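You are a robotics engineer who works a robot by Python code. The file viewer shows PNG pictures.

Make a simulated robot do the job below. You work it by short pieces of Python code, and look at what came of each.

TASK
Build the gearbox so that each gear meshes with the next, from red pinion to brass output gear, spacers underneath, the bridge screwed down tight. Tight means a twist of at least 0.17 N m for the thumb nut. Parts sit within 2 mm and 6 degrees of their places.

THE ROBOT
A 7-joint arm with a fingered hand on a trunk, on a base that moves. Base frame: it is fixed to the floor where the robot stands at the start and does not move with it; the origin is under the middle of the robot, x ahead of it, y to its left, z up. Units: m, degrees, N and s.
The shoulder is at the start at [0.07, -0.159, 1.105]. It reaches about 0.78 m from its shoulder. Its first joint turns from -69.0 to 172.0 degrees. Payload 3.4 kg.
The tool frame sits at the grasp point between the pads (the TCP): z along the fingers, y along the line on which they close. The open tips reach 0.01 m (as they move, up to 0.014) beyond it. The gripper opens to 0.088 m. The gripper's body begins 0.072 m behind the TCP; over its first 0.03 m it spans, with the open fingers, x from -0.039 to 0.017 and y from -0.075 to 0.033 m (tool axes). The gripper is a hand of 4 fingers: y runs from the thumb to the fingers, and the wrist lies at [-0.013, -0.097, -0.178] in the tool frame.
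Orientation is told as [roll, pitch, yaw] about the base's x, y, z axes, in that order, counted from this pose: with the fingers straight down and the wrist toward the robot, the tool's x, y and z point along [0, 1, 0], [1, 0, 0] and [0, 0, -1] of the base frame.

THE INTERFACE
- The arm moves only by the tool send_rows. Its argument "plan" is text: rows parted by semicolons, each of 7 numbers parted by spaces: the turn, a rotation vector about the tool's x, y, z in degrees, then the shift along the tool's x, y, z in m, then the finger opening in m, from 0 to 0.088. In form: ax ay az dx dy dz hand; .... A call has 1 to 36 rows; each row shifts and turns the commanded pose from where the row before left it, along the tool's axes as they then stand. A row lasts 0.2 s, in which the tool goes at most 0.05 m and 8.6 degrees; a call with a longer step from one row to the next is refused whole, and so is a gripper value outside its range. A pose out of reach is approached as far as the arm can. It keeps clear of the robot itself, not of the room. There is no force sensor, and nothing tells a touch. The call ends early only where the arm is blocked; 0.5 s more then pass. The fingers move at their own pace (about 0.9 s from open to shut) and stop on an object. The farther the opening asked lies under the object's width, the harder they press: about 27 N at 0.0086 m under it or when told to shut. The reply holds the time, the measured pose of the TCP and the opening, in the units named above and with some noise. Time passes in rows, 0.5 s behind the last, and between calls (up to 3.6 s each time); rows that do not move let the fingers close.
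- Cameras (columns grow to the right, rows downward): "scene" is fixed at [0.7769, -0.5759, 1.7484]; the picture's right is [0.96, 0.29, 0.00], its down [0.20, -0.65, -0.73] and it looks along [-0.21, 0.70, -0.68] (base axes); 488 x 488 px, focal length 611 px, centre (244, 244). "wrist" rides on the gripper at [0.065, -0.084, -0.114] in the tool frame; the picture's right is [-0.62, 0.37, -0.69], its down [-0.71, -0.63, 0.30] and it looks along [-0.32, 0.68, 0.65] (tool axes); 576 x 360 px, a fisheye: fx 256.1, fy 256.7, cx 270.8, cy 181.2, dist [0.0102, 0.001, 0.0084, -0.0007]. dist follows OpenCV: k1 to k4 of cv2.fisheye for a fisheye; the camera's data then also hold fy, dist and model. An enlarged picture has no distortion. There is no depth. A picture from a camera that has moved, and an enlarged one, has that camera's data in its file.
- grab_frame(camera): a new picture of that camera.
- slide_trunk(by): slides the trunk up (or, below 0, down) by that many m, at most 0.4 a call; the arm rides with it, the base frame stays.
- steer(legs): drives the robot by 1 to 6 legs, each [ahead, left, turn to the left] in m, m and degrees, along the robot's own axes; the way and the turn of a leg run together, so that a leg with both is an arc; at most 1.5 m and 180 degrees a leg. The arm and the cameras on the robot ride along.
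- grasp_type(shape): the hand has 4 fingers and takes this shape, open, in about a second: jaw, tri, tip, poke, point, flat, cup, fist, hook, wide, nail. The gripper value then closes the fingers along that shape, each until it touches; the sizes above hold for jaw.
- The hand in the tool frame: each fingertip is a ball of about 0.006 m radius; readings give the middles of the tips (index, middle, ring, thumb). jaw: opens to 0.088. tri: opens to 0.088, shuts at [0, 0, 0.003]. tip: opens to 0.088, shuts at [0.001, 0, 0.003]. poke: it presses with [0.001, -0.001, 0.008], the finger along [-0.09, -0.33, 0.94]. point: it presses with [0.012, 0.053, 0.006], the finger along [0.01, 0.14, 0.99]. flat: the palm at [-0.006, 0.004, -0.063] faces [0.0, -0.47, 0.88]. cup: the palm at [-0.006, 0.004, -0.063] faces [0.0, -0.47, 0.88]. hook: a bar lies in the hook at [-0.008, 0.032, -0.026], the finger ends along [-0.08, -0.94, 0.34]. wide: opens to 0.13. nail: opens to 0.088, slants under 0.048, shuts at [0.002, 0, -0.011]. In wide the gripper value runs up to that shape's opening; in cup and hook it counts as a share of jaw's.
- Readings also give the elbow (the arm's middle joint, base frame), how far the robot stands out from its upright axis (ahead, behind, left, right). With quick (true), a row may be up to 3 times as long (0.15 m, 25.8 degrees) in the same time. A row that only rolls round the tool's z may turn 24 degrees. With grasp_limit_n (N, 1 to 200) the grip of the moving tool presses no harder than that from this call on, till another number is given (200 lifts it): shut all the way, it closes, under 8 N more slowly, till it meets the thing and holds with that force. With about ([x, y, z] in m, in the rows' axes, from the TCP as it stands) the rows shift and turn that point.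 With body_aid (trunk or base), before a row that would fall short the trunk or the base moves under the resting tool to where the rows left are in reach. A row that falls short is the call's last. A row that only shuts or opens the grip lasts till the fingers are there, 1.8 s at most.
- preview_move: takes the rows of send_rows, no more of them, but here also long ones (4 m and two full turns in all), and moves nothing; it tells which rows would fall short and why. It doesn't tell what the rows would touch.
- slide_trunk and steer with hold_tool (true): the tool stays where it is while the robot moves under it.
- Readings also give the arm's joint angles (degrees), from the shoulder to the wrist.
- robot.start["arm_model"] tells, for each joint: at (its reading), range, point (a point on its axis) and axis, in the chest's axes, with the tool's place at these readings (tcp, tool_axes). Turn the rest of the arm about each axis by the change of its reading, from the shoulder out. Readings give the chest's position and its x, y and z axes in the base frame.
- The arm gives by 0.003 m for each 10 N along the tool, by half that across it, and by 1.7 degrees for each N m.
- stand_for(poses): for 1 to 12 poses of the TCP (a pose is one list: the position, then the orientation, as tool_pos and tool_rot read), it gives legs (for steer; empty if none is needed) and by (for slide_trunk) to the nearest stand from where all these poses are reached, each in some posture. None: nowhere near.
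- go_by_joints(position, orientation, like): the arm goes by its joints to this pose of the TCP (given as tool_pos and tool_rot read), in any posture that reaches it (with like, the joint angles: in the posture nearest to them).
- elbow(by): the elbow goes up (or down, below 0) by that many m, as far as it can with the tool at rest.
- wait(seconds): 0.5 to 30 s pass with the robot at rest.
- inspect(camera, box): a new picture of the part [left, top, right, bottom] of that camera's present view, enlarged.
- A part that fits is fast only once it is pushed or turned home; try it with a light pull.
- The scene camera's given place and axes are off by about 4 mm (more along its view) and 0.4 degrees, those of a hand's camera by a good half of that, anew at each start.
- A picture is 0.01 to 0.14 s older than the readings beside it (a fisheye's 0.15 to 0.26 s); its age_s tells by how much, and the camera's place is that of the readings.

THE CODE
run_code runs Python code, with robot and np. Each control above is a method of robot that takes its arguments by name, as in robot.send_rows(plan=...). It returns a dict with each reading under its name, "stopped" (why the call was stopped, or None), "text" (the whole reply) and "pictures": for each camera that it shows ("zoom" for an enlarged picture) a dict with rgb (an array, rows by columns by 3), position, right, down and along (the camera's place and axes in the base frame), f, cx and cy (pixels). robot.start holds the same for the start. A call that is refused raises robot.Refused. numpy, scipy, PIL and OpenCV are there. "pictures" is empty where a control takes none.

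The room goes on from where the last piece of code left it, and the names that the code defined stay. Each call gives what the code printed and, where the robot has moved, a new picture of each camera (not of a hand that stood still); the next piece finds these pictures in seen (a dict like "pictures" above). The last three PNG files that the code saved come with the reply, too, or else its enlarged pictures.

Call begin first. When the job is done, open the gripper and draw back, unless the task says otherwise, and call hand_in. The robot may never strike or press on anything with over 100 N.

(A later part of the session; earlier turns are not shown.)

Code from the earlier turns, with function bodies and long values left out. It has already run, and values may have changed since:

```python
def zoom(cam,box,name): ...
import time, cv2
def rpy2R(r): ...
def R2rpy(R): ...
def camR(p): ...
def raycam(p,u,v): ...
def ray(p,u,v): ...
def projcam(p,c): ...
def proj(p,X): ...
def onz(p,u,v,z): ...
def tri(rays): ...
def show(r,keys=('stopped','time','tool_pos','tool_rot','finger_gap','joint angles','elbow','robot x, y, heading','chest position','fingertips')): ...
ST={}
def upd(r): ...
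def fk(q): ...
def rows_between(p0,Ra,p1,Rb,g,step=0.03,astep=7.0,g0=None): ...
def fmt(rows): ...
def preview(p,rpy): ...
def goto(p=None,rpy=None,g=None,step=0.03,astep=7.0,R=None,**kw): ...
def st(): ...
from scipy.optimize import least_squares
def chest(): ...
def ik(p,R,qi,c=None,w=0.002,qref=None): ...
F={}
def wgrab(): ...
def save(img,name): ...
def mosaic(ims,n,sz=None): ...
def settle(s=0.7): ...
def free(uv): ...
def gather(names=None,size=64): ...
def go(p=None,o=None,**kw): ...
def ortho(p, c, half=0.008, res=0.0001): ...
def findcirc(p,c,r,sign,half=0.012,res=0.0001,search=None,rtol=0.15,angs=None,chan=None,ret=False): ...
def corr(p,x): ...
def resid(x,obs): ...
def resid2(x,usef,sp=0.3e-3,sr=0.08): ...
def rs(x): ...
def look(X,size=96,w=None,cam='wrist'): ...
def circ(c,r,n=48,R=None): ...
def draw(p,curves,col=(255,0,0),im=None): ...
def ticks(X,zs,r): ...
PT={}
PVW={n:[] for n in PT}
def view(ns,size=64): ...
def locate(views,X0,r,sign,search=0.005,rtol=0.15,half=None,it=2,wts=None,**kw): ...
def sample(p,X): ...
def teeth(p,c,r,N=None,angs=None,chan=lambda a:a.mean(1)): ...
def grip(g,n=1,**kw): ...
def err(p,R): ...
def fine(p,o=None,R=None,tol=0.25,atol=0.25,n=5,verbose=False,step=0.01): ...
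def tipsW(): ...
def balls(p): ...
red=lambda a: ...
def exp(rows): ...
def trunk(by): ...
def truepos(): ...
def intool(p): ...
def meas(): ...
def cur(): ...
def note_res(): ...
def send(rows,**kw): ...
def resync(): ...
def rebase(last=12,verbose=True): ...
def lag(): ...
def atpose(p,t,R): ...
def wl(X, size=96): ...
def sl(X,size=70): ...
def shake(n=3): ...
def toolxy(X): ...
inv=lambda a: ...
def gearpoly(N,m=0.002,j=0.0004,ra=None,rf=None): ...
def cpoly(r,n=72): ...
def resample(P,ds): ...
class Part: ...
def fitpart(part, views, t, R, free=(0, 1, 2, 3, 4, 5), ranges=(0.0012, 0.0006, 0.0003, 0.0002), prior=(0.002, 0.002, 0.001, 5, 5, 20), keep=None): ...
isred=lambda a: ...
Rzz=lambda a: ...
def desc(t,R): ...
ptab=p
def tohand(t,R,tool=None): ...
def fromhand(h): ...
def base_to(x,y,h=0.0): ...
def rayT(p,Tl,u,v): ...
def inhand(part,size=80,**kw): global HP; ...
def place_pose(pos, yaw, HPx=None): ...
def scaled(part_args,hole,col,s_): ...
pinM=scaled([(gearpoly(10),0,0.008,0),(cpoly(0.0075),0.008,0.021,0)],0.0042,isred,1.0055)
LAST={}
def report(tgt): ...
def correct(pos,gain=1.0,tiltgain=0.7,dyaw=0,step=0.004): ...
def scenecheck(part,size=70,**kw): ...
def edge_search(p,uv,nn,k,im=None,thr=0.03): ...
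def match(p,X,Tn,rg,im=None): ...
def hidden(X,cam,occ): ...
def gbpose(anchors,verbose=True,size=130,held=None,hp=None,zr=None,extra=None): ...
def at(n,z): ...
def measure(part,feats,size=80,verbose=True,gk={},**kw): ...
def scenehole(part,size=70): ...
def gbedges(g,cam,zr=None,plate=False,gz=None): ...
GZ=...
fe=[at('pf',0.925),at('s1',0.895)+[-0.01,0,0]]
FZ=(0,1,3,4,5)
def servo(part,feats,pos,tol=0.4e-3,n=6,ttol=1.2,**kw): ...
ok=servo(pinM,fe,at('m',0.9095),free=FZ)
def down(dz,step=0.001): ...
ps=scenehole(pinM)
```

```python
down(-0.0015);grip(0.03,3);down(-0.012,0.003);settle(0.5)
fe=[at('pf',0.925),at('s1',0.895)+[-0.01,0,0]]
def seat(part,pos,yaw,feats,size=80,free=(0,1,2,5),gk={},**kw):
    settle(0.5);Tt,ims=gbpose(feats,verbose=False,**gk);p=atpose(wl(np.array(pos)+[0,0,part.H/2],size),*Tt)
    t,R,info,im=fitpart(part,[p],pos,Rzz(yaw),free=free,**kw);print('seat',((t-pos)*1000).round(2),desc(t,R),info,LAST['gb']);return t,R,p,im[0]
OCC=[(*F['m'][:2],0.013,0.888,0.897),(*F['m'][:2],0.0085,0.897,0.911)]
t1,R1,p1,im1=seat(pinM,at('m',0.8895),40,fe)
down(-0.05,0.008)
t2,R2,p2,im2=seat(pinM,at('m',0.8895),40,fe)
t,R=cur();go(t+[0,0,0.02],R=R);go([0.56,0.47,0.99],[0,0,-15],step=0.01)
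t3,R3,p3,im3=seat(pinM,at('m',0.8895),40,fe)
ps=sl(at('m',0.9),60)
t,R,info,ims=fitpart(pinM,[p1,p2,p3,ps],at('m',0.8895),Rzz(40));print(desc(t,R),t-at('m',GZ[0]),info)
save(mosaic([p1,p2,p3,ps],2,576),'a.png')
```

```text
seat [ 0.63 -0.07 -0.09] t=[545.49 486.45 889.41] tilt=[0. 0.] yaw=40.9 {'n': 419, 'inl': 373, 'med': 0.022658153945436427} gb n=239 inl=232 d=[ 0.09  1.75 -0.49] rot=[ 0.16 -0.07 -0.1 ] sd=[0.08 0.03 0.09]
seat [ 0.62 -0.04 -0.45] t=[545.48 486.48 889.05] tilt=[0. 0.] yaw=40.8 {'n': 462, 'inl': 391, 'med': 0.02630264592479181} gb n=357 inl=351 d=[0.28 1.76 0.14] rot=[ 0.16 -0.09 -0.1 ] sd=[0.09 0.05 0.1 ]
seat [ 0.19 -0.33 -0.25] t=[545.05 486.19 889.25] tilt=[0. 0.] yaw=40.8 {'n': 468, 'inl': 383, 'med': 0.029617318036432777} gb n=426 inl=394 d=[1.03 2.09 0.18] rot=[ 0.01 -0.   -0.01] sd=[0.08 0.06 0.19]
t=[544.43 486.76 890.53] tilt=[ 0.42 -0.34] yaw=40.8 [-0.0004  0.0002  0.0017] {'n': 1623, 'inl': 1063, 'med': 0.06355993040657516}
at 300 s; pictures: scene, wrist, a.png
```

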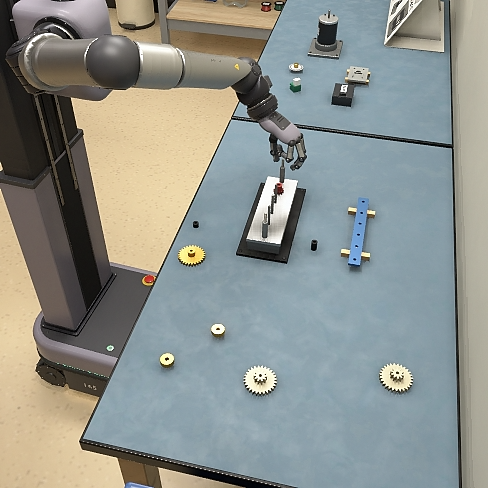

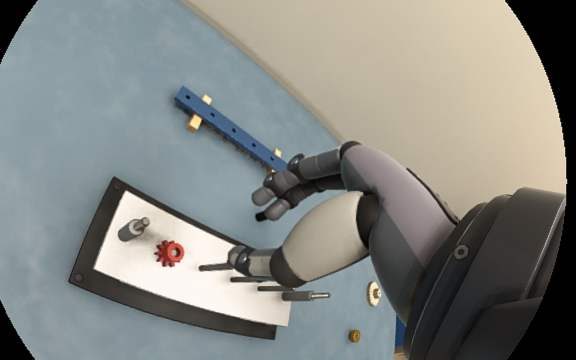

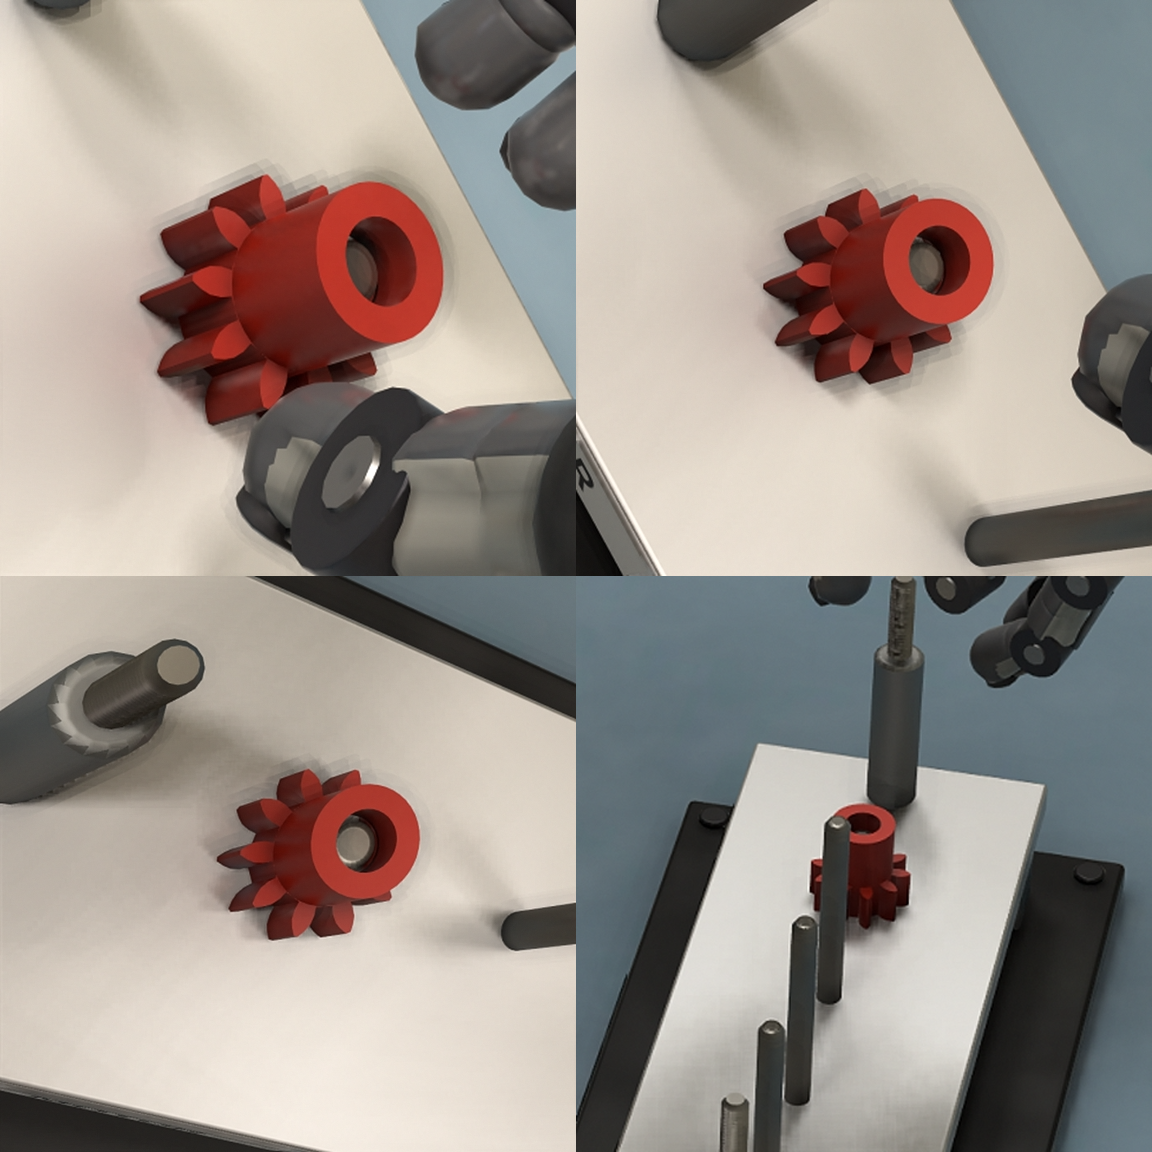

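```python
iscream=lambda a:(a[...,0]-a[...,2]>0.10*a[...,0])&(a[...,0]>50)
isbrass=lambda a:(a[...,0]-a[...,2]>0.35*a[...,0])&(a[...,0]>50)
SCL=1.005
def gearM(hd,H,ph=0,s_=SCL): return scaled([(gearpoly(27),0,hd,0),(gearpoly(10),hd,H,np.radians(ph))],0.0032,iscream,s_)
def brassM(hd,H,s_=SCL): return scaled([(gearpoly(27),0,hd,0),(cpoly(0.008),hd,H,0)],0.0032,isbrass,s_)
pA=PVW['gA'][0]
XA=locate([pA],[*PT['gA'][:2],0.8695],0.0031,1)[0]
for z in (0.855,0.856,0.857,0.858): print(z,teeth(pA,[*XA[:2],z],0.0275,27))
ya=teeth(pA,[*XA[:2],0.857],0.0275,27)[1];yb=teeth(pA,XA,0.0095,10)[1];print(ya,yb)
res_=[]
for hd in (0.006,0.007,0.008):
    for H in (0.018,0.019,0.020):
        t,R,info,ims=fitpart(gearM(hd,H,yb-ya),[pA],[*XA[:2],0.8695-H],Rzz(ya),free=(0,1,2,5),prior=(.002,.002,.003,5,5,20));print(hd,H,desc(t,R),info);res_.append((info['inl'],ims[0]))
save(cv2.resize(max(res_,key=lambda a:a[0])[1][100:480,80:460],None,fx=2.5,fy=2.5,interpolation=cv2.INTER_CUBIC),'a.png')
```

```text
0.855 (27, np.float64(5.330559885363922), np.float64(30.780054942645652))
0.856 (27, np.float64(5.323614677035875), np.float64(35.775051930925706))
0.857 (27, np.float64(5.319265862581838), np.float64(36.89965812184861))
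0.858 (27, np.float64(5.321882065858749), np.float64(33.961350132965364))
5.319265862581838 11.672840845574465
0.006 0.018 t=[634.63  14.51 848.5 ] tilt=[0. 0.] yaw=5.5 {'n': 1188, 'inl': 605, 'med': 0.08896191522362128}
0.006 0.019 t=[634.18  14.74 849.21] tilt=[0. 0.] yaw=5.5 {'n': 1041, 'inl': 404, 'med': 0.11377516483342326}
0.006 0.02 t=[634.63  14.5  846.7 ] tilt=[0. 0.] yaw=5.6 {'n': 790, 'inl': 353, 'med': 0.10124926069563064}
0.007 0.018 t=[634.11  14.76 849.17] tilt=[0. 0.] yaw=5.5 {'n': 1063, 'inl': 397, 'med': 0.11897459410060052}
0.007 0.019 t=[633.97  14.84 849.11] tilt=[0. 0.] yaw=5.5 {'n': 1165, 'inl': 513, 'med': 0.09907986729547222}
0.007 0.02 t=[634.18  14.71 848.14] tilt=[0. 0.] yaw=5.6 {'n': 1125, 'inl': 437, 'med': 0.11293838513719923}
0.008 0.018 t=[634.54  14.54 846.81] tilt=[0. 0.] yaw=5.5 {'n': 900, 'inl': 433, 'med': 0.09493628398325527}
0.008 0.019 t=[634.21  14.71 847.93] tilt=[0. 0.] yaw=5.5 {'n': 1110, 'inl': 455, 'med': 0.11305221458562247}
0.008 0.02 t=[634.64  14.49 846.47] tilt=[0. 0.] yaw=5.5 {'n': 1179, 'inl': 639, 'med': 0.08244229331884667}
at 300 s; pictures: a.png
```

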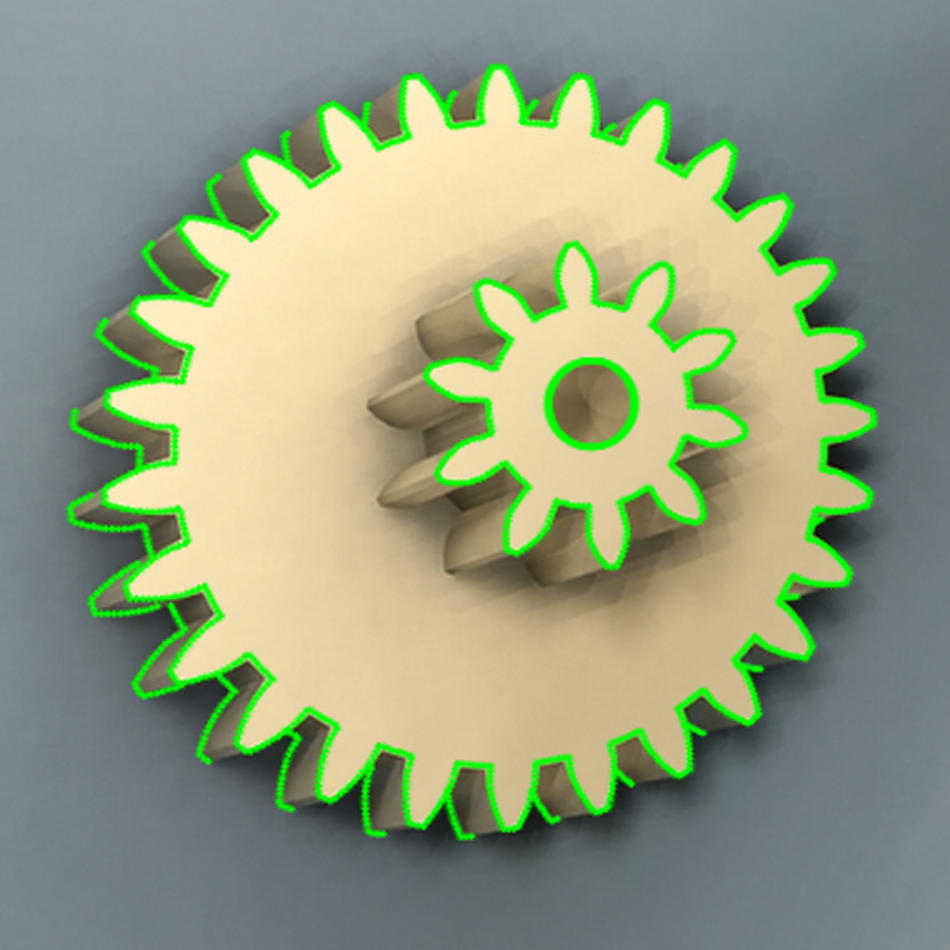

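```python
def gpoly(N,m,j,ra,rf): return gearpoly(N,m=m,j=j,ra=ra,rf=rf)
def densify(P):
    Q=(P+np.roll(P,-1,0))/2;Tn=np.roll(P,-1,0)-P;return Q,Tn/np.linalg.norm(Tn,axis=1)[:,None]
def shapefit(p,x0,builder,names_,rgs=(0.0008,0.0005,0.0003,0.0002),z0=0.85):
    x=np.array(x0,float);lg=cv2.GaussianBlur(np.log(p['rgb'].astype(np.float32)+12),(0,0),1.0)
    def pts(x):
        pr,hole=builder(x[3:]);X=[];Tn=[]
        for P,a,b,ph in pr:
            Q,t_=densify(P@Rzz(np.degrees(ph))[:2,:2].T)
            for z in([a,b] if a==0 else [b]): X.append(np.c_[Q,np.full(len(Q),z)]);Tn.append(np.c_[t_,0*Q[:,0]])
        Q,t_=densify(cpoly(hole));X.append(np.c_[Q,np.full(len(Q),b)]);Tn.append(np.c_[t_,0*Q[:,0]])
        return np.vstack(X),np.vstack(Tn)
    for rg in rgs:
        R=Rzz(x[2]*1000);t=np.array([x[0],x[1],z0]);pm=Part(*builder(x[3:]),iscream);pm.X,pm.T=pts(x);v=pm.visible(R.T@(p['position']-t))
        e_,nn,ok,mpp=match(p,pm.X@R.T+t,pm.T@R.T,rg,lg);ok&=v
        def f(y):
            X=pts(y)[0][ok]@Rzz(y[2]*1000).T+[y[0],y[1],z0]
            return np.r_[np.sum((proj(p,X)-e_[ok])*nn[ok],1)*mpp[ok]/max(rg/4,6e-5),(y-x0)/0.003]
        s_=least_squares(f,x,loss='cauchy',x_scale=1e-3,diff_step=1e-5);x=s_.x
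    print(dict(zip(['x','y','yaw']+names_,(x*1000).round(2).tolist())),ok.sum(),np.median(np.abs(s_.fun))*0.06);return x
bG=lambda y:([(gpoly(27,0.002,y[2],y[3],y[4]),0,y[0],0),(gpoly(10,0.002,y[5],y[6],y[7]),y[0],y[1],np.radians(y[9]*1000))],y[8])
nG=['hd','H','jb','rab','rfb','js','ras','rfs','hole','ph']
xg=shapefit(pA,[0.6338,0.0149,0.0055,0.0065,0.018,0.0004,0.029,0.0248,0.0004,0.0118,0.0076,0.0031,0.0063],bG,nG)
pA2=PVW['gA'][1];X2=locate([pA2],[*PT['gA'][:2],0.868],0.0031,1)[0]
xg2=shapefit(pA2,[X2[0],X2[1],*xg[2:]],bG,nG)
pB=PVW['brass'][0];X2=locate([pB],[*PT['brass'][:2],0.87],0.0031,1)[0];yb_=teeth(pB,[*X2[:2],0.857],0.0275,27)[1]
bB=lambda y:([(gpoly(27,0.002,y[2],y[3],y[4]),0,y[0],0),(cpoly(y[5]),y[0],y[1],0)],y[6])
xb=shapefit(pB,[X2[0],X2[1],yb_/1000,0.007,0.020,*xg[5:8],0.008,0.0031],bB,['hd','H','jb','rab','rfb','hub','hole'])
bP=lambda y:([(gpoly(10,0.002,y[2],y[3],y[4]),0,y[0],0),(cpoly(y[5]),y[0],y[1],0)],y[6])
xp=shapefit(ptab,[0.611,-0.1335,0,0.008,0.021,0.0004,0.012,0.0075,0.0075,0.0042],bP,['hd','H','j','ra','rf','hub','hole'])
xp=shapefit(p2,[*F['m'][:2],0.0408,*xp[3:]],bP,['hd','H','j','ra','rf','hub','hole'],z0=0.890)
```

```text
{'x': 633.54, 'y': 15.05, 'yaw': 5.51, 'hd': 7.32, 'H': 19.31, 'jb': 0.45, 'rab': 28.75, 'rfb': 24.57, 'js': 0.45, 'ras': 11.78, 'rfs': 7.57, 'hole': 3.09, 'ph': 6.61} 788 0.060984347819642376
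{'x': 635.17, 'y': 16.87, 'yaw': 5.38, 'hd': 0.01, 'H': 12.52, 'jb': -0.54, 'rab': 30.04, 'rfb': 25.67, 'js': 0.09, 'ras': 12.3, 'rfs': 7.89, 'hole': 3.23, 'ph': 6.64} 1314 0.018725187258668338
{'x': 414.58, 'y': 270.26, 'yaw': 11.62, 'hd': 7.69, 'H': 19.3, 'jb': 0.25, 'rab': 28.99, 'rfb': 24.77, 'hub': 8.04, 'hole': 3.13} 724 0.045633947253239264
{'x': 610.24, 'y': -132.99, 'yaw': -0.23, 'hd': 8.9, 'H': 21.97, 'j': 0.43, 'ra': 11.86, 'rf': 7.64, 'hub': 7.53, 'hole': 4.18} 267 0.01982208645594745
{'x': 544.44, 'y': 486.64, 'yaw': 40.79, 'hd': 8.8, 'H': 21.84, 'j': 0.46, 'ra': 11.81, 'rf': 7.7, 'hub': 7.49, 'hole': 4.16} 290 0.024749839531923352
at 300 s; pictures: none, as the robot has not moved
```

```python
def crop(p,X,half,f=5,curves=(),cols=((0,255,0),(0,255,255),(255,255,0))):
    u,v=proj(p,np.array(X));l,t=int(u-half),int(v-half);M=np.float32([[f,0,-l*f+(f-1)/2],[0,f,-t*f+(f-1)/2]])
    im=cv2.warpAffine(np.ascontiguousarray(p['rgb']),M,(2*half*f,2*half*f),flags=cv2.INTER_CUBIC)
    im=(255*(im/255.)**0.6).astype(np.uint8)
    for c,col in zip(curves,cols):
        uv=(proj(p,c)-[l,t])*f-0.5;cv2.polylines(im,[np.round(uv*16).astype(np.int32)],True,col,1,cv2.LINE_AA,4)
    return im
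def outline(P,x,y,z,yaw): return np.c_[P@Rzz(yaw)[:2,:2].T+[x,y],np.full(len(P),z)]
Pp=gpoly(10,0.002,0.00045,0.01183,0.00765)
i1=crop(ptab,[0.602,-0.127,0.853],70,5,[outline(Pp,0.61024,-0.13299,z,-0.23) for z in(0.85,0.851)])
i2=crop(p1,at('m',0.892)+[-0.009,0.002,0],70,5,[outline(Pp,0.5445,0.4866,z,40.8) for z in(0.889,0.8905)])
save(np.hstack([i1,i2]),'a.png')
```

```text
at 300 s; pictures: a.png
```

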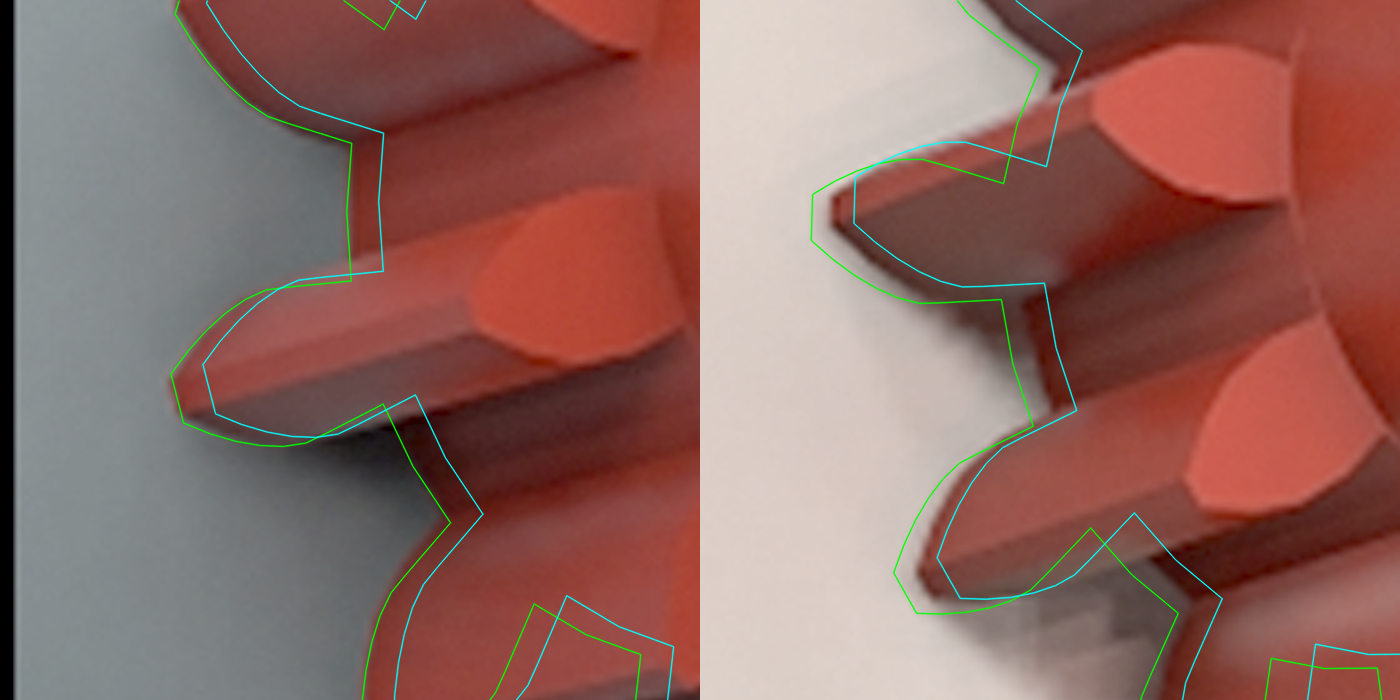

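```python
pinM=Part([(Pp,0,0.009,0),(cpoly(0.00752),0.009,0.022,0)],0.00418,isred)
t,R,info,ims=fitpart(pinM,[p1,p2,p3],at('m',0.8892),Rzz(40.8),free=(0,1,2,5));print(desc(t,R),(t-at('m',GZ[0]))*1000,info)
go([0.56,0.45,1.03],[0,0,0],step=0.015)
base_to(0.06,0.28);shake(3);rebase()
grip(0.044,2)
go([*PT['gA'][:2],0.95],[0,0,0],step=0.025);go([*PT['gA'][:2],0.91],[0,0,0],step=0.01);settle();rebase()
pA=wl([*PT['gA'][:2],0.86],130);XA,e,rr,sc,vis=locate([pA],[*PT['gA'][:2],0.8695],0.0031,1);print(XA,sc)
save(pA,'a.png')
```

```text
t=[544.78 486.56 889.32] tilt=[0. 0.] yaw=40.8 [-0.0775  0.0413  0.4531] {'n': 1477, 'inl': 1307, 'med': 0.026891366417272355}
base [0.0585, 0.2786, -0.7] [0.6203, 0.1841, 1.0304] [0.1, 0.1, 0.0]
rebase 7 [-0.66  0.24 -0.87] [-0.03 -0.01 -0.06] sd [0.79 0.68 0.74] [0.13 0.15 0.14]
rebase 9 [-0.23  0.15  0.04] [-0.02 -0.    0.02] sd [0.82 0.7  0.68] [0.12 0.13 0.13]
[0.6345 0.0151 0.8695] [0.69]
at 314 s; pictures: scene, wrist, a.png
```

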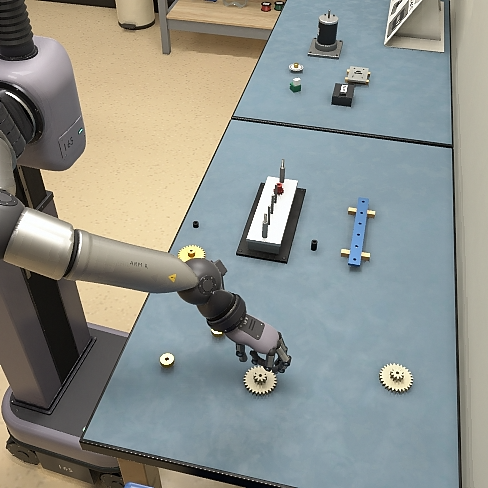

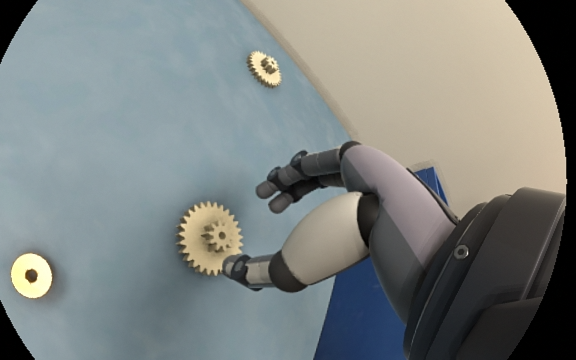

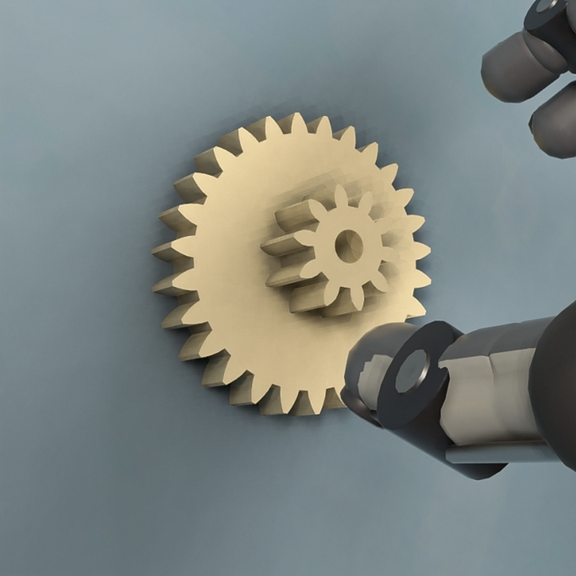

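```python
out=[]
for hd,H in ((0.007,0.019),(0.008,0.020),(0.007,0.018),(0.008,0.019),(0.009,0.021)):
    X2=onz(pA,*proj(pA,XA),0.85+H)
    out.append(shapefit(pA,[X2[0],X2[1],0.0055,hd,H,0.0003,0.0289,0.0247,0.00045,0.0118,0.0076,0.0031,0.0066],bG,nG,rgs=(0.0012,0.0008,0.0005,0.0003,0.0002)))
x=out[1];pr,hole=bG(x[3:])
save(crop(pA,[x[0],x[1],0.858],160,3,[outline(pr[0][0],x[0],x[1],0.85+x[3],x[2]*1000),outline(pr[0][0],x[0],x[1],0.85,x[2]*1000),outline(pr[1][0],x[0],x[1],0.85+x[4],(x[2]+x[12])*1000)]),'a.png')
```

```text
{'x': 634.28, 'y': 15.21, 'yaw': 5.45, 'hd': 7.73, 'H': 19.8, 'jb': 0.33, 'rab': 28.89, 'rfb': 24.67, 'js': 0.39, 'ras': 11.81, 'rfs': 7.59, 'hole': 3.09, 'ph': 6.67} 753 0.06104453316597405
{'x': 634.28, 'y': 15.2, 'yaw': 5.44, 'hd': 7.73, 'H': 19.8, 'jb': 0.32, 'rab': 28.88, 'rfb': 24.67, 'js': 0.39, 'ras': 11.81, 'rfs': 7.59, 'hole': 3.09, 'ph': 6.69} 751 0.0623334970036373
{'x': 635.34, 'y': 14.42, 'yaw': 5.43, 'hd': 5.67, 'H': 17.89, 'jb': 0.06, 'rab': 29.22, 'rfb': 24.96, 'js': 0.31, 'ras': 11.94, 'rfs': 7.68, 'hole': 3.13, 'ph': 6.65} 756 0.0416036053832569
{'x': 634.27, 'y': 15.21, 'yaw': 5.45, 'hd': 7.74, 'H': 19.81, 'jb': 0.33, 'rab': 28.88, 'rfb': 24.66, 'js': 0.39, 'ras': 11.81, 'rfs': 7.59, 'hole': 3.09, 'ph': 6.66} 752 0.061939983093948534
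{'x': 634.27, 'y': 15.21, 'yaw': 5.44, 'hd': 7.76, 'H': 19.82, 'jb': 0.35, 'rab': 28.88, 'rfb': 24.66, 'js': 0.39, 'ras': 11.82, 'rfs': 7.59, 'hole': 3.09, 'ph': 6.68} 741 0.059476189232185644
at 314 s; pictures: a.png
```

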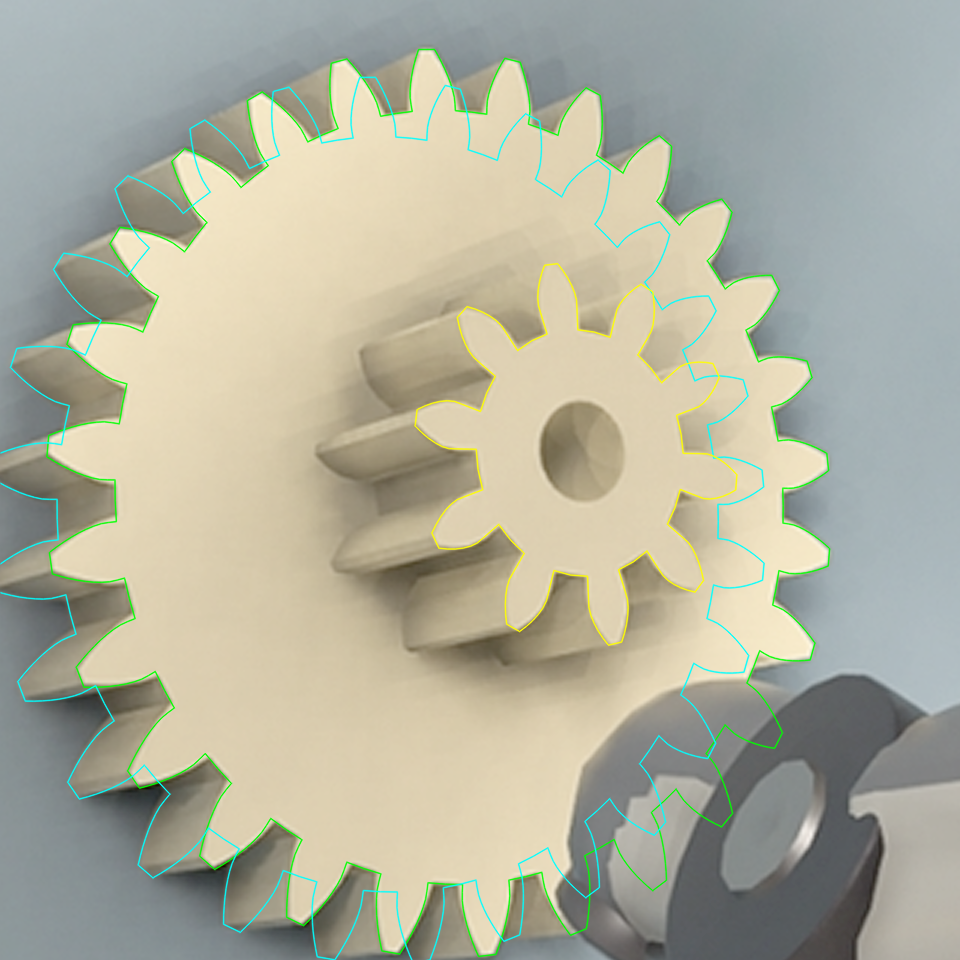

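```python
def qpoly(N,ra,rf,w0,w1,w2):
    u=np.linspace(0,1,10);rs=rf+(ra-rf)*u;hw=w0*2*(u-.5)*(u-1)-4*w1*u*(u-1)+w2*2*u*(u-.5);psi=hw/rs;P=[]
    for k in range(N):
        a=2*np.pi*k/N
        for r,t in list(zip(rs,a-psi))+list(zip(rs[::-1],a+psi[::-1]))+[(rf,a+np.pi/N)]: P.append((r*np.cos(t),r*np.sin(t)))
    return np.array(P)
bG2=lambda y:([(qpoly(27,*y[2:7]),0,y[0],0),(qpoly(10,*y[7:12]),y[0],y[1],np.radians(y[13]*1000))],y[12])
nG2=['hd','H','ra','rf','w0','w1','w2','ras','rfs','v0','v1','v2','hole','ph']
xg=shapefit(pA,[x[0],x[1],x[2],0.0078,0.0198,0.0289,0.0247,0.002,0.0015,0.0005,0.0118,0.0076,0.0012,0.0014,0.0004,0.0031,0.00667],bG2,nG2)
gAM=Part(*bG2(xg[3:]),iscream,ds=0.0006)
PT['gA']=np.array([xg[0],xg[1],0.87]);GC=np.array([0.0005,0.0002,0]);yw=-5.9;Ry=rpy2R([0,0,yw])
for z in (0.885,0.868):
    go([*(PT['gA']-Ry@GC)[:2],z],R=Ry,step=0.006);settle(0.5)
    p=wl([*PT['gA'][:2],0.86],130);t,R,info,ims=fitpart(gAM,[p],[*PT['gA'][:2],0.85],Rzz(xg[2]*1000),free=(0,1,2,5));print(desc(t,R),info,toolxy(t)*1000,lag())
    assert info['inl']>300 and np.linalg.norm(toolxy(t)[:2]-GC[:2])<0.002
HP=tohand(t,R)
grip(0.03,2,grasp_limit_n=8);r=grip(0.0,3,grasp_limit_n=8);settle(0.5);print(ST['finger_gap'],ST['fingertips'])
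info,im=inhand(gAM,130,ranges=(0.002,0.0012,0.0006,0.0003,0.0002));print(desc(*fromhand(HP)),HP[0]*1000,info)
save(mosaic([ims[0],im],2),'a.png')
```

```text
{'x': 634.19, 'y': 15.28, 'yaw': 5.45, 'hd': 7.93, 'H': 19.97, 'ra': 28.82, 'rf': 24.62, 'w0': 1.99, 'w1': 1.48, 'w2': 0.42, 'ras': 11.78, 'rfs': 7.58, 'v0': 1.21, 'v1': 1.39, 'v2': 0.34, 'hole': 3.09, 'ph': 6.64} 829 0.016543207520710784
t=[634.03  15.97 850.08] tilt=[0. 0.] yaw=5.1 {'n': 728, 'inl': 691, 'med': 0.025396627672307787} [ 1.169  -0.0317 34.9165] (array([-0.4, -0.2,  0.3]), array([-0.2,  0. ,  0.4]))
t=[633.84  15.58 850.07] tilt=[0. 0.] yaw=5.1 {'n': 689, 'inl': 652, 'med': 0.026226285489613563} [ 0.7587 -0.1807 17.9329] (array([ 0.3, -0. ,  0. ]), array([-0.2,  0. ,  0.4]))
0.0155 [[0.0072, 0.0146, 0.0044], [-0.0069, 0.0114, 0.0026], [-0.0208, -0.0055, -0.0541], [-0.0009, -0.0152, 0.002]]
t=[633.39  15.15 850.1 ] tilt=[ 0.2  -0.15] yaw=8.1 [ 0.2848 -0.5793 17.8962] {'n': 675, 'inl': 640, 'med': 0.016612838859584967}
at 321 s; pictures: scene, wrist, a.png
```

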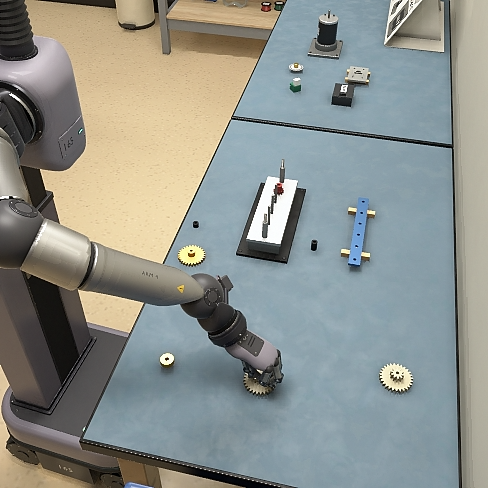

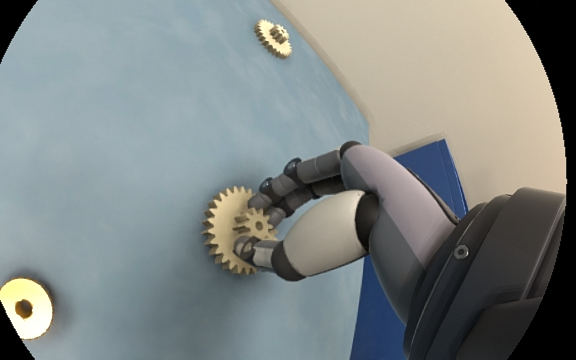

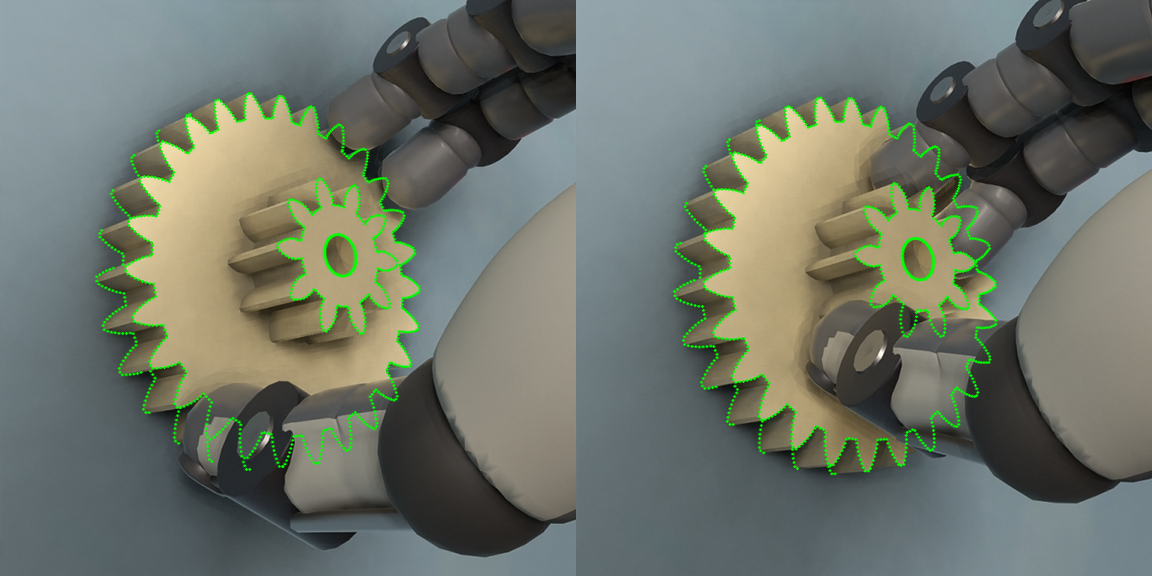

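```python
BIG=(0.002,0.0012,0.0006,0.0003,0.0002)
down(-0.012,0.003);down(-0.04,0.01);settle(0.5)
info,im=inhand(gAM,130,ranges=BIG);print(desc(*fromhand(HP)),HP[0]*1000,info)
go([0.60,0.14,1.03],[0,0,10],step=0.02)
base_to(0.0,0.54);shake(3);rebase()
info,im=inhand(gAM,130,ranges=BIG);print(desc(*fromhand(HP)),HP[0]*1000,info)
def yawof(R): return np.degrees(np.arctan2(R[1,0],R[0,0]))
def meshphase(a,b,phi_small):
    beta=np.degrees(np.arctan2(*(F[b][:2]-F[a][:2])[::-1]));d=(phi_small-beta+18)%36-18
    return (beta+180-d*10/27+180/27)%(360/27)
def wrap(a,P): return (a+P/2)%P-P/2
want=meshphase('m','s1',40.8);print('want',want)
t,R=place_pose(at('s1',0.975),25);dy=wrap(want-yawof(R@HP[1]),360/27);print(dy)
t,R=place_pose(at('s1',0.975),25+dy);go(t,R=R,step=0.012)
OFF=[np.zeros(3)]
fe=[at('pf',0.925),at('s2',0.90)]
measure(gAM,fe,130);report(F['s1']);print(yawof(LAST['Rp'])%(360/27))
save(mosaic([LAST['im']]+LAST['ims'],3,500),'a.png')
```

```text
t=[633.44  14.76 902.04] tilt=[0.56 1.05] yaw=7.9 [-0.101  -0.4933 17.9618] {'n': 654, 'inl': 627, 'med': 0.014918970383868838}
base [0.0065, 0.5382, -1.1] [0.5396, 0.3966, 1.03] [-0.4, 0.1, 9.7]
rebase 7 [-0.01 -0.11 -0.06] [0.15 0.19 0.06] sd [0.6  0.39 0.46] [0.12 0.1  0.1 ]
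t=[ 539.14  396.82 1011.51] tilt=[ 0.18 -0.13] yaw=22.5 [ 0.4716 -0.3035 18.4282] {'n': 679, 'inl': 645, 'med': 0.0136240949180859}
want 13.026672892764187
1.9598916263465442
gb n=449 inl=430 d=[-0.93 -0.35 -0.01] rot=[ 0.22  0.04 -0.01] sd=[0.1  0.08 0.1 ]
off [-0.95 -0.28] z 975.04 tilt [ 0.09 -0.24] yaw 39.5 HP [ 0.48 -0.31 18.38] inl 640/673 true-cmd [-0.93 -0.35 -0.01]
12.87862189722821
at 335 s; pictures: scene, wrist, a.png
```

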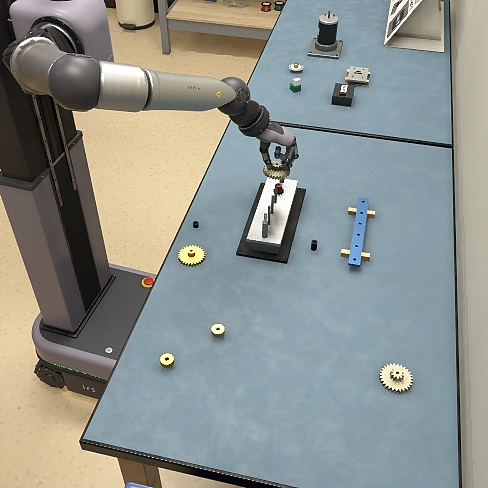

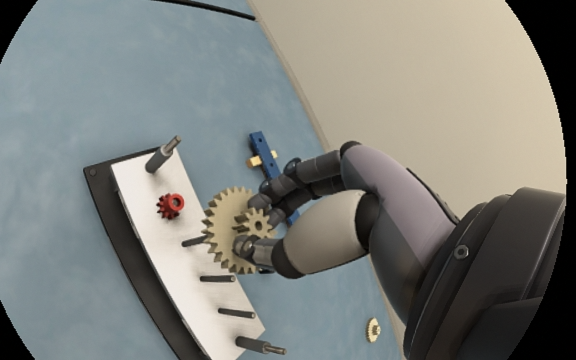

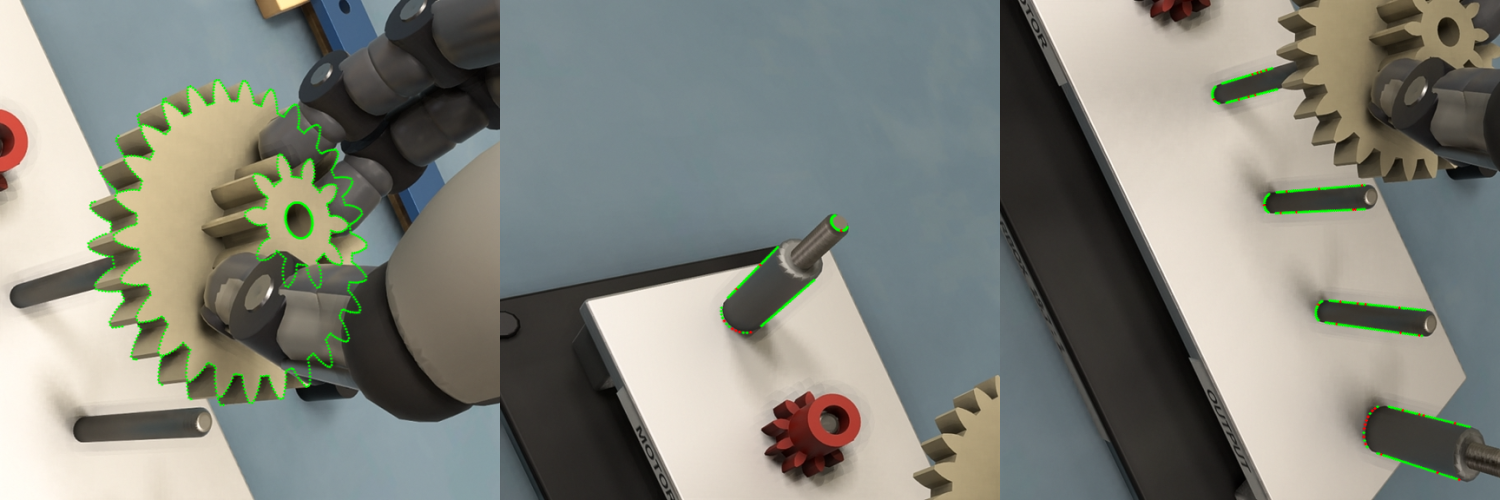

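```python
correct(at('s1',0.950),step=0.008,tiltgain=0)
ok=servo(gAM,fe,at('s1',0.9428),size=130,tol=0.45e-3,n=7);print(ok)
ps=scenehole(gAM)
def insert(part,feats,tgt,dzs,size=130,**kw):
    for dz in dzs:
        z0=LAST['tp'][2];down(dz);measure(part,feats,size,verbose=False,**kw);report(tgt)
        if z0-LAST['tp'][2]<dz-0.0016: print('HELD UP');return False
    return True
if ok: insert(gAM,fe,F['s1'],(0.003,0.002,0.003))
save(mosaic([LAST['im'],ps],2,576),'a.png')
```

```text
off [0.02 0.18] z 949.37 tilt [ 0.12 -0.21] yaw 39.5 HP [ 0.48 -0.29 18.42] inl 647/679 true-cmd [-0.93 -0.17 -0.6 ]
off [ 0.13 -0.15] z 942.01 tilt [ 0.27 -0.17] yaw 40.5 HP [ 0.3  -0.29 18.41] inl 648/686 true-cmd [-0.89 -0.21 -1.41]
True
scene: hole off [0.22 0.13 0.  ] score 0.68 depth corr 0.12 [0.11, 0.11]
off [0.29 0.23] z 940.19 tilt [ 0.3  -0.05] yaw 40.1 HP [ 0.4  -0.43 18.33] inl 648/679 true-cmd [-0.57  0.15 -0.3 ]
off [-0.24  0.09] z 936.92 tilt [0.3 1.4] yaw 39.8 HP [ 0.07 -0.76 18.45] inl 648/684 true-cmd [-0.93  0.46 -1.45]
off [-0.37  0.08] z 934.09 tilt [-0.33  2.51] yaw 39.8 HP [-0.36 -0.76 18.37] inl 645/670 true-cmd [-1.28  0.84 -1.37]
at 342 s; pictures: scene, wrist, a.png
```

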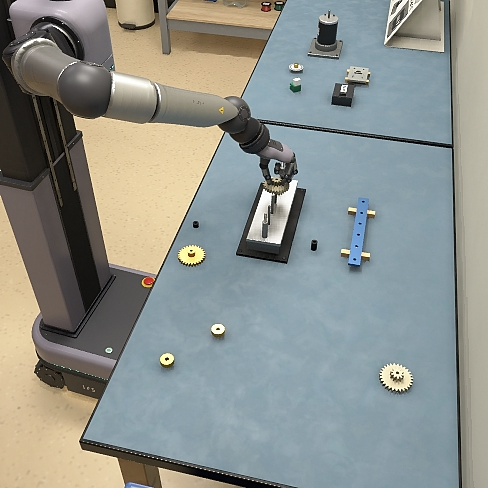

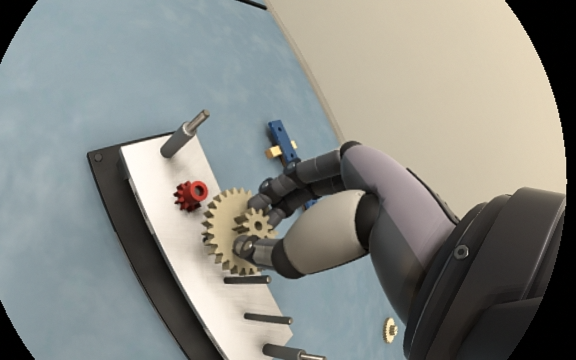

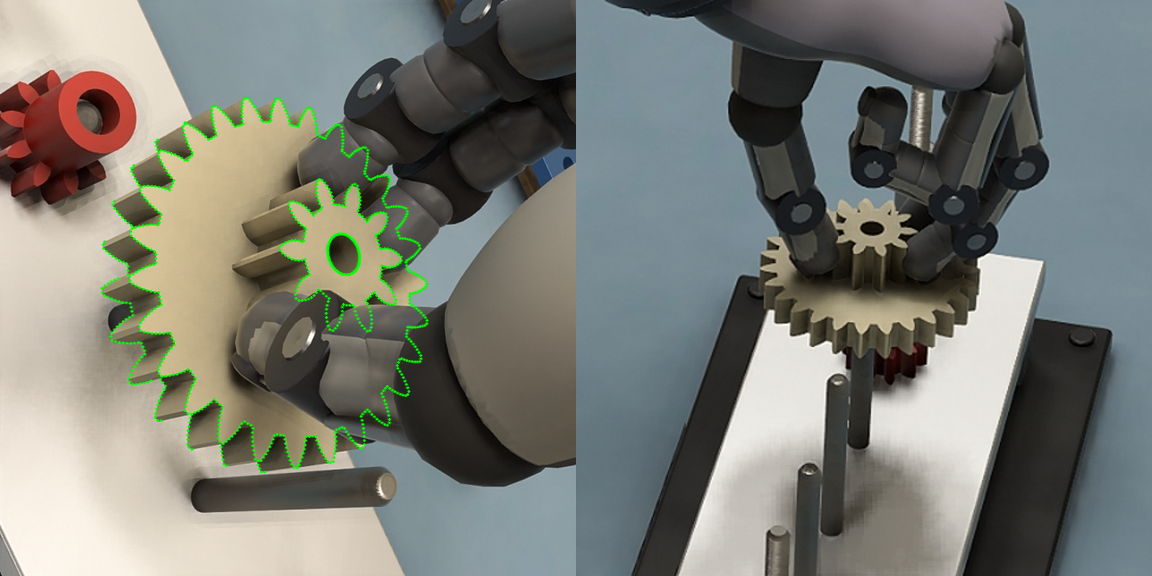

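```python
def guided(part,feats,tgt,dzs,size=130,hgrip=0.015,gain=0.8,want=None,HP0=None,**kw):
    for dz in dzs:
        tp,Rp=LAST['tp'],LAST['Rp'];z0=tp[2]
        # where the hand would hold the part if the shaft did not force it
        g=LAST['T'][0]+LAST['T'][1]@(HP0[0]+HP0[1][:,2]*hgrip) if HP0 is not None else tp+Rp[:,2]*hgrip
        d=np.r_[np.clip(-(g[:2]-tgt[:2])*gain,-0.0008,0.0008),-dz]
        t,R=cur();dy=0 if want is None else wrap(want-yawof(Rp),360/27)
        if abs(dy)<0.4: dy=0
        Rn=Rzz(dy)@R;go(t+R@HP[0]+d-Rn@HP[0],R=Rn,step=0.0012)
        measure(part,feats,size,verbose=False,**kw);report(tgt)
        if z0-LAST['tp'][2]<dz-0.0018: print('HELD UP');return False
    return True
fe=[at('pf',0.925),at('s3',0.90)]
guided(gAM,fe,F['s1'],(0.002,0.003,0.004,0.005,0.006,0.006),want=want)
ps=scenehole(gAM)
save(mosaic([LAST['im'],ps],2,576),'a.png')
```

```text
off [-0.27  0.13] z 932.13 tilt [ 0.4  -0.53] yaw 39.5 HP [ 0.63 -0.52 18.33] inl 646/678 true-cmd [-1.3   0.47 -1.36]
off [-0.37  0.17] z 928.98 tilt [ 0.4  -0.72] yaw 39.3 HP [ 0.75 -0.52 18.26] inl 634/666 true-cmd [-1.48  0.4  -1.57]
off [-0.52  0.14] z 926.14 tilt [ 1.  -0.3] yaw 41.5 HP [ 0.35 -0.52 18.18] inl 658/689 true-cmd [-2.02  0.69 -0.5 ]
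off [-0.28  0.1 ] z 921.15 tilt [ 0.14 -0.05] yaw 38.9 HP [ 0.64 -0.93 18.21] inl 626/677 true-cmd [-1.51  0.72 -0.46]
off [-0.34  0.08] z 916.23 tilt [0.04 0.  ] yaw 39.4 HP [ 0.76 -1.17 18.18] inl 597/664 true-cmd [-1.48  0.75  0.58]
off [-0.45 -0.01] z 908.77 tilt [0.41 0.32] yaw 39.6 HP [ 0.43 -0.82 18.12] inl 589/650 true-cmd [-2.32  0.85 -0.94]
scene: hole off [ 0.12 -0.02  0.  ] score 0.36 depth corr 0.10 [0.03, 0.03]
at 353 s; pictures: scene, wrist, a.png
```

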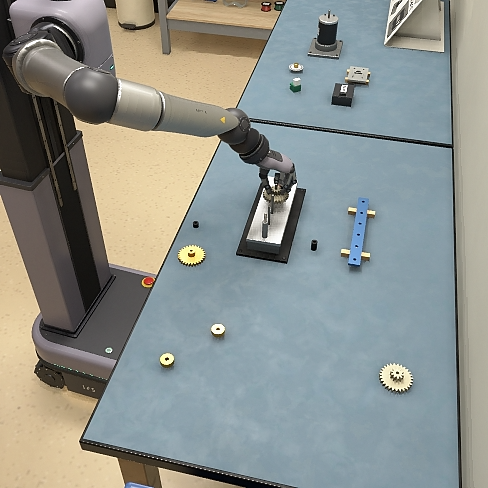

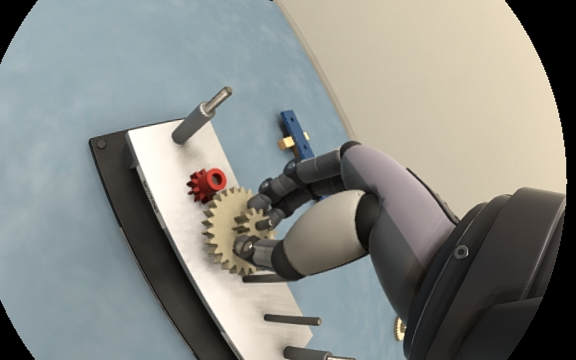

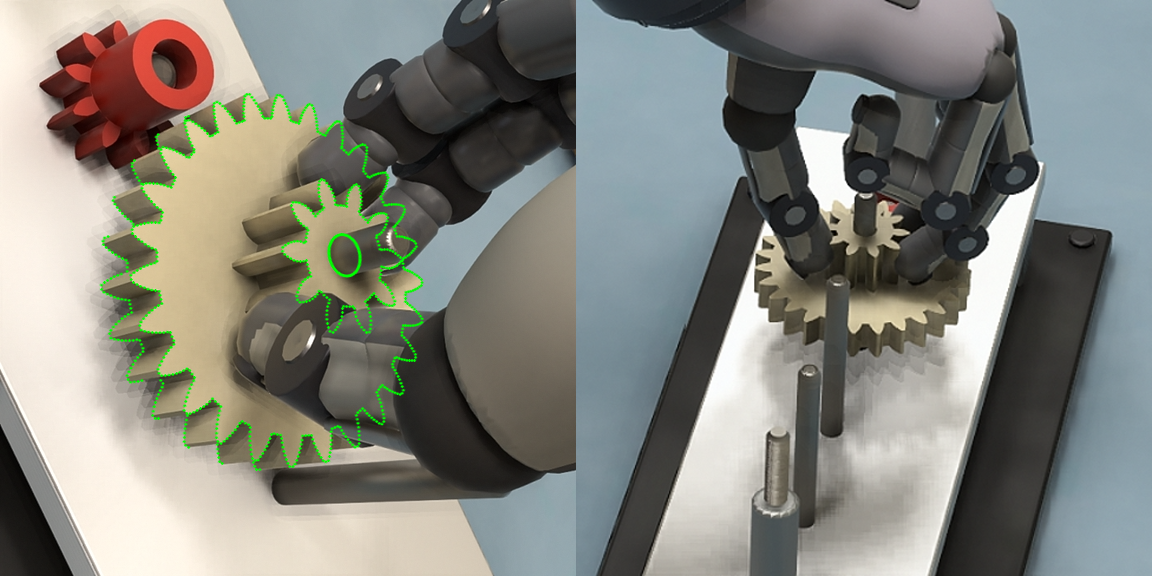

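```python
t,R=cur();go(t+[-0.001,0.0006,-0.004],R=R,step=0.0012);measure(gAM,fe,130,verbose=False);report(F['s1'])
t,R=cur();go(t+[0,0,0.9000-LAST['tp'][2]],R=R,step=0.0012);measure(gAM,fe,130,verbose=False);report(F['s1'])
p=atpose(wl(at('m',0.9),80),*LAST['T']);tq,Rq,info,ims=fitpart(pinM,[p],at('m',0.8892),Rzz(40.8),free=(0,1,2,5));print(desc(tq,Rq),info)
want=meshphase('m','s1',yawof(Rq));print('phase err',wrap(yawof(LAST['Rp'])-want,360/27))
save(mosaic([LAST['im'],p],2,576),'a.png')
```

```text
off [-0.38  0.01] z 905.15 tilt [0.47 0.2 ] yaw 40.5 HP [ 0.18 -0.74 18.14] inl 588/648 true-cmd [-1.43  0.46 -0.54]
off [-0.67 -0.13] z 900.40 tilt [0.09 1.46] yaw 38.7 HP [ 0.19 -0.63 17.94] inl 127/263 true-cmd [-1.81  0.27 -0.34]
t=[544.68 486.52 889.46] tilt=[0. 0.] yaw=40.8 {'n': 456, 'inl': 416, 'med': 0.018338592737576306}
phase err -0.932157314581409
at 356 s; pictures: scene, wrist, a.png
```

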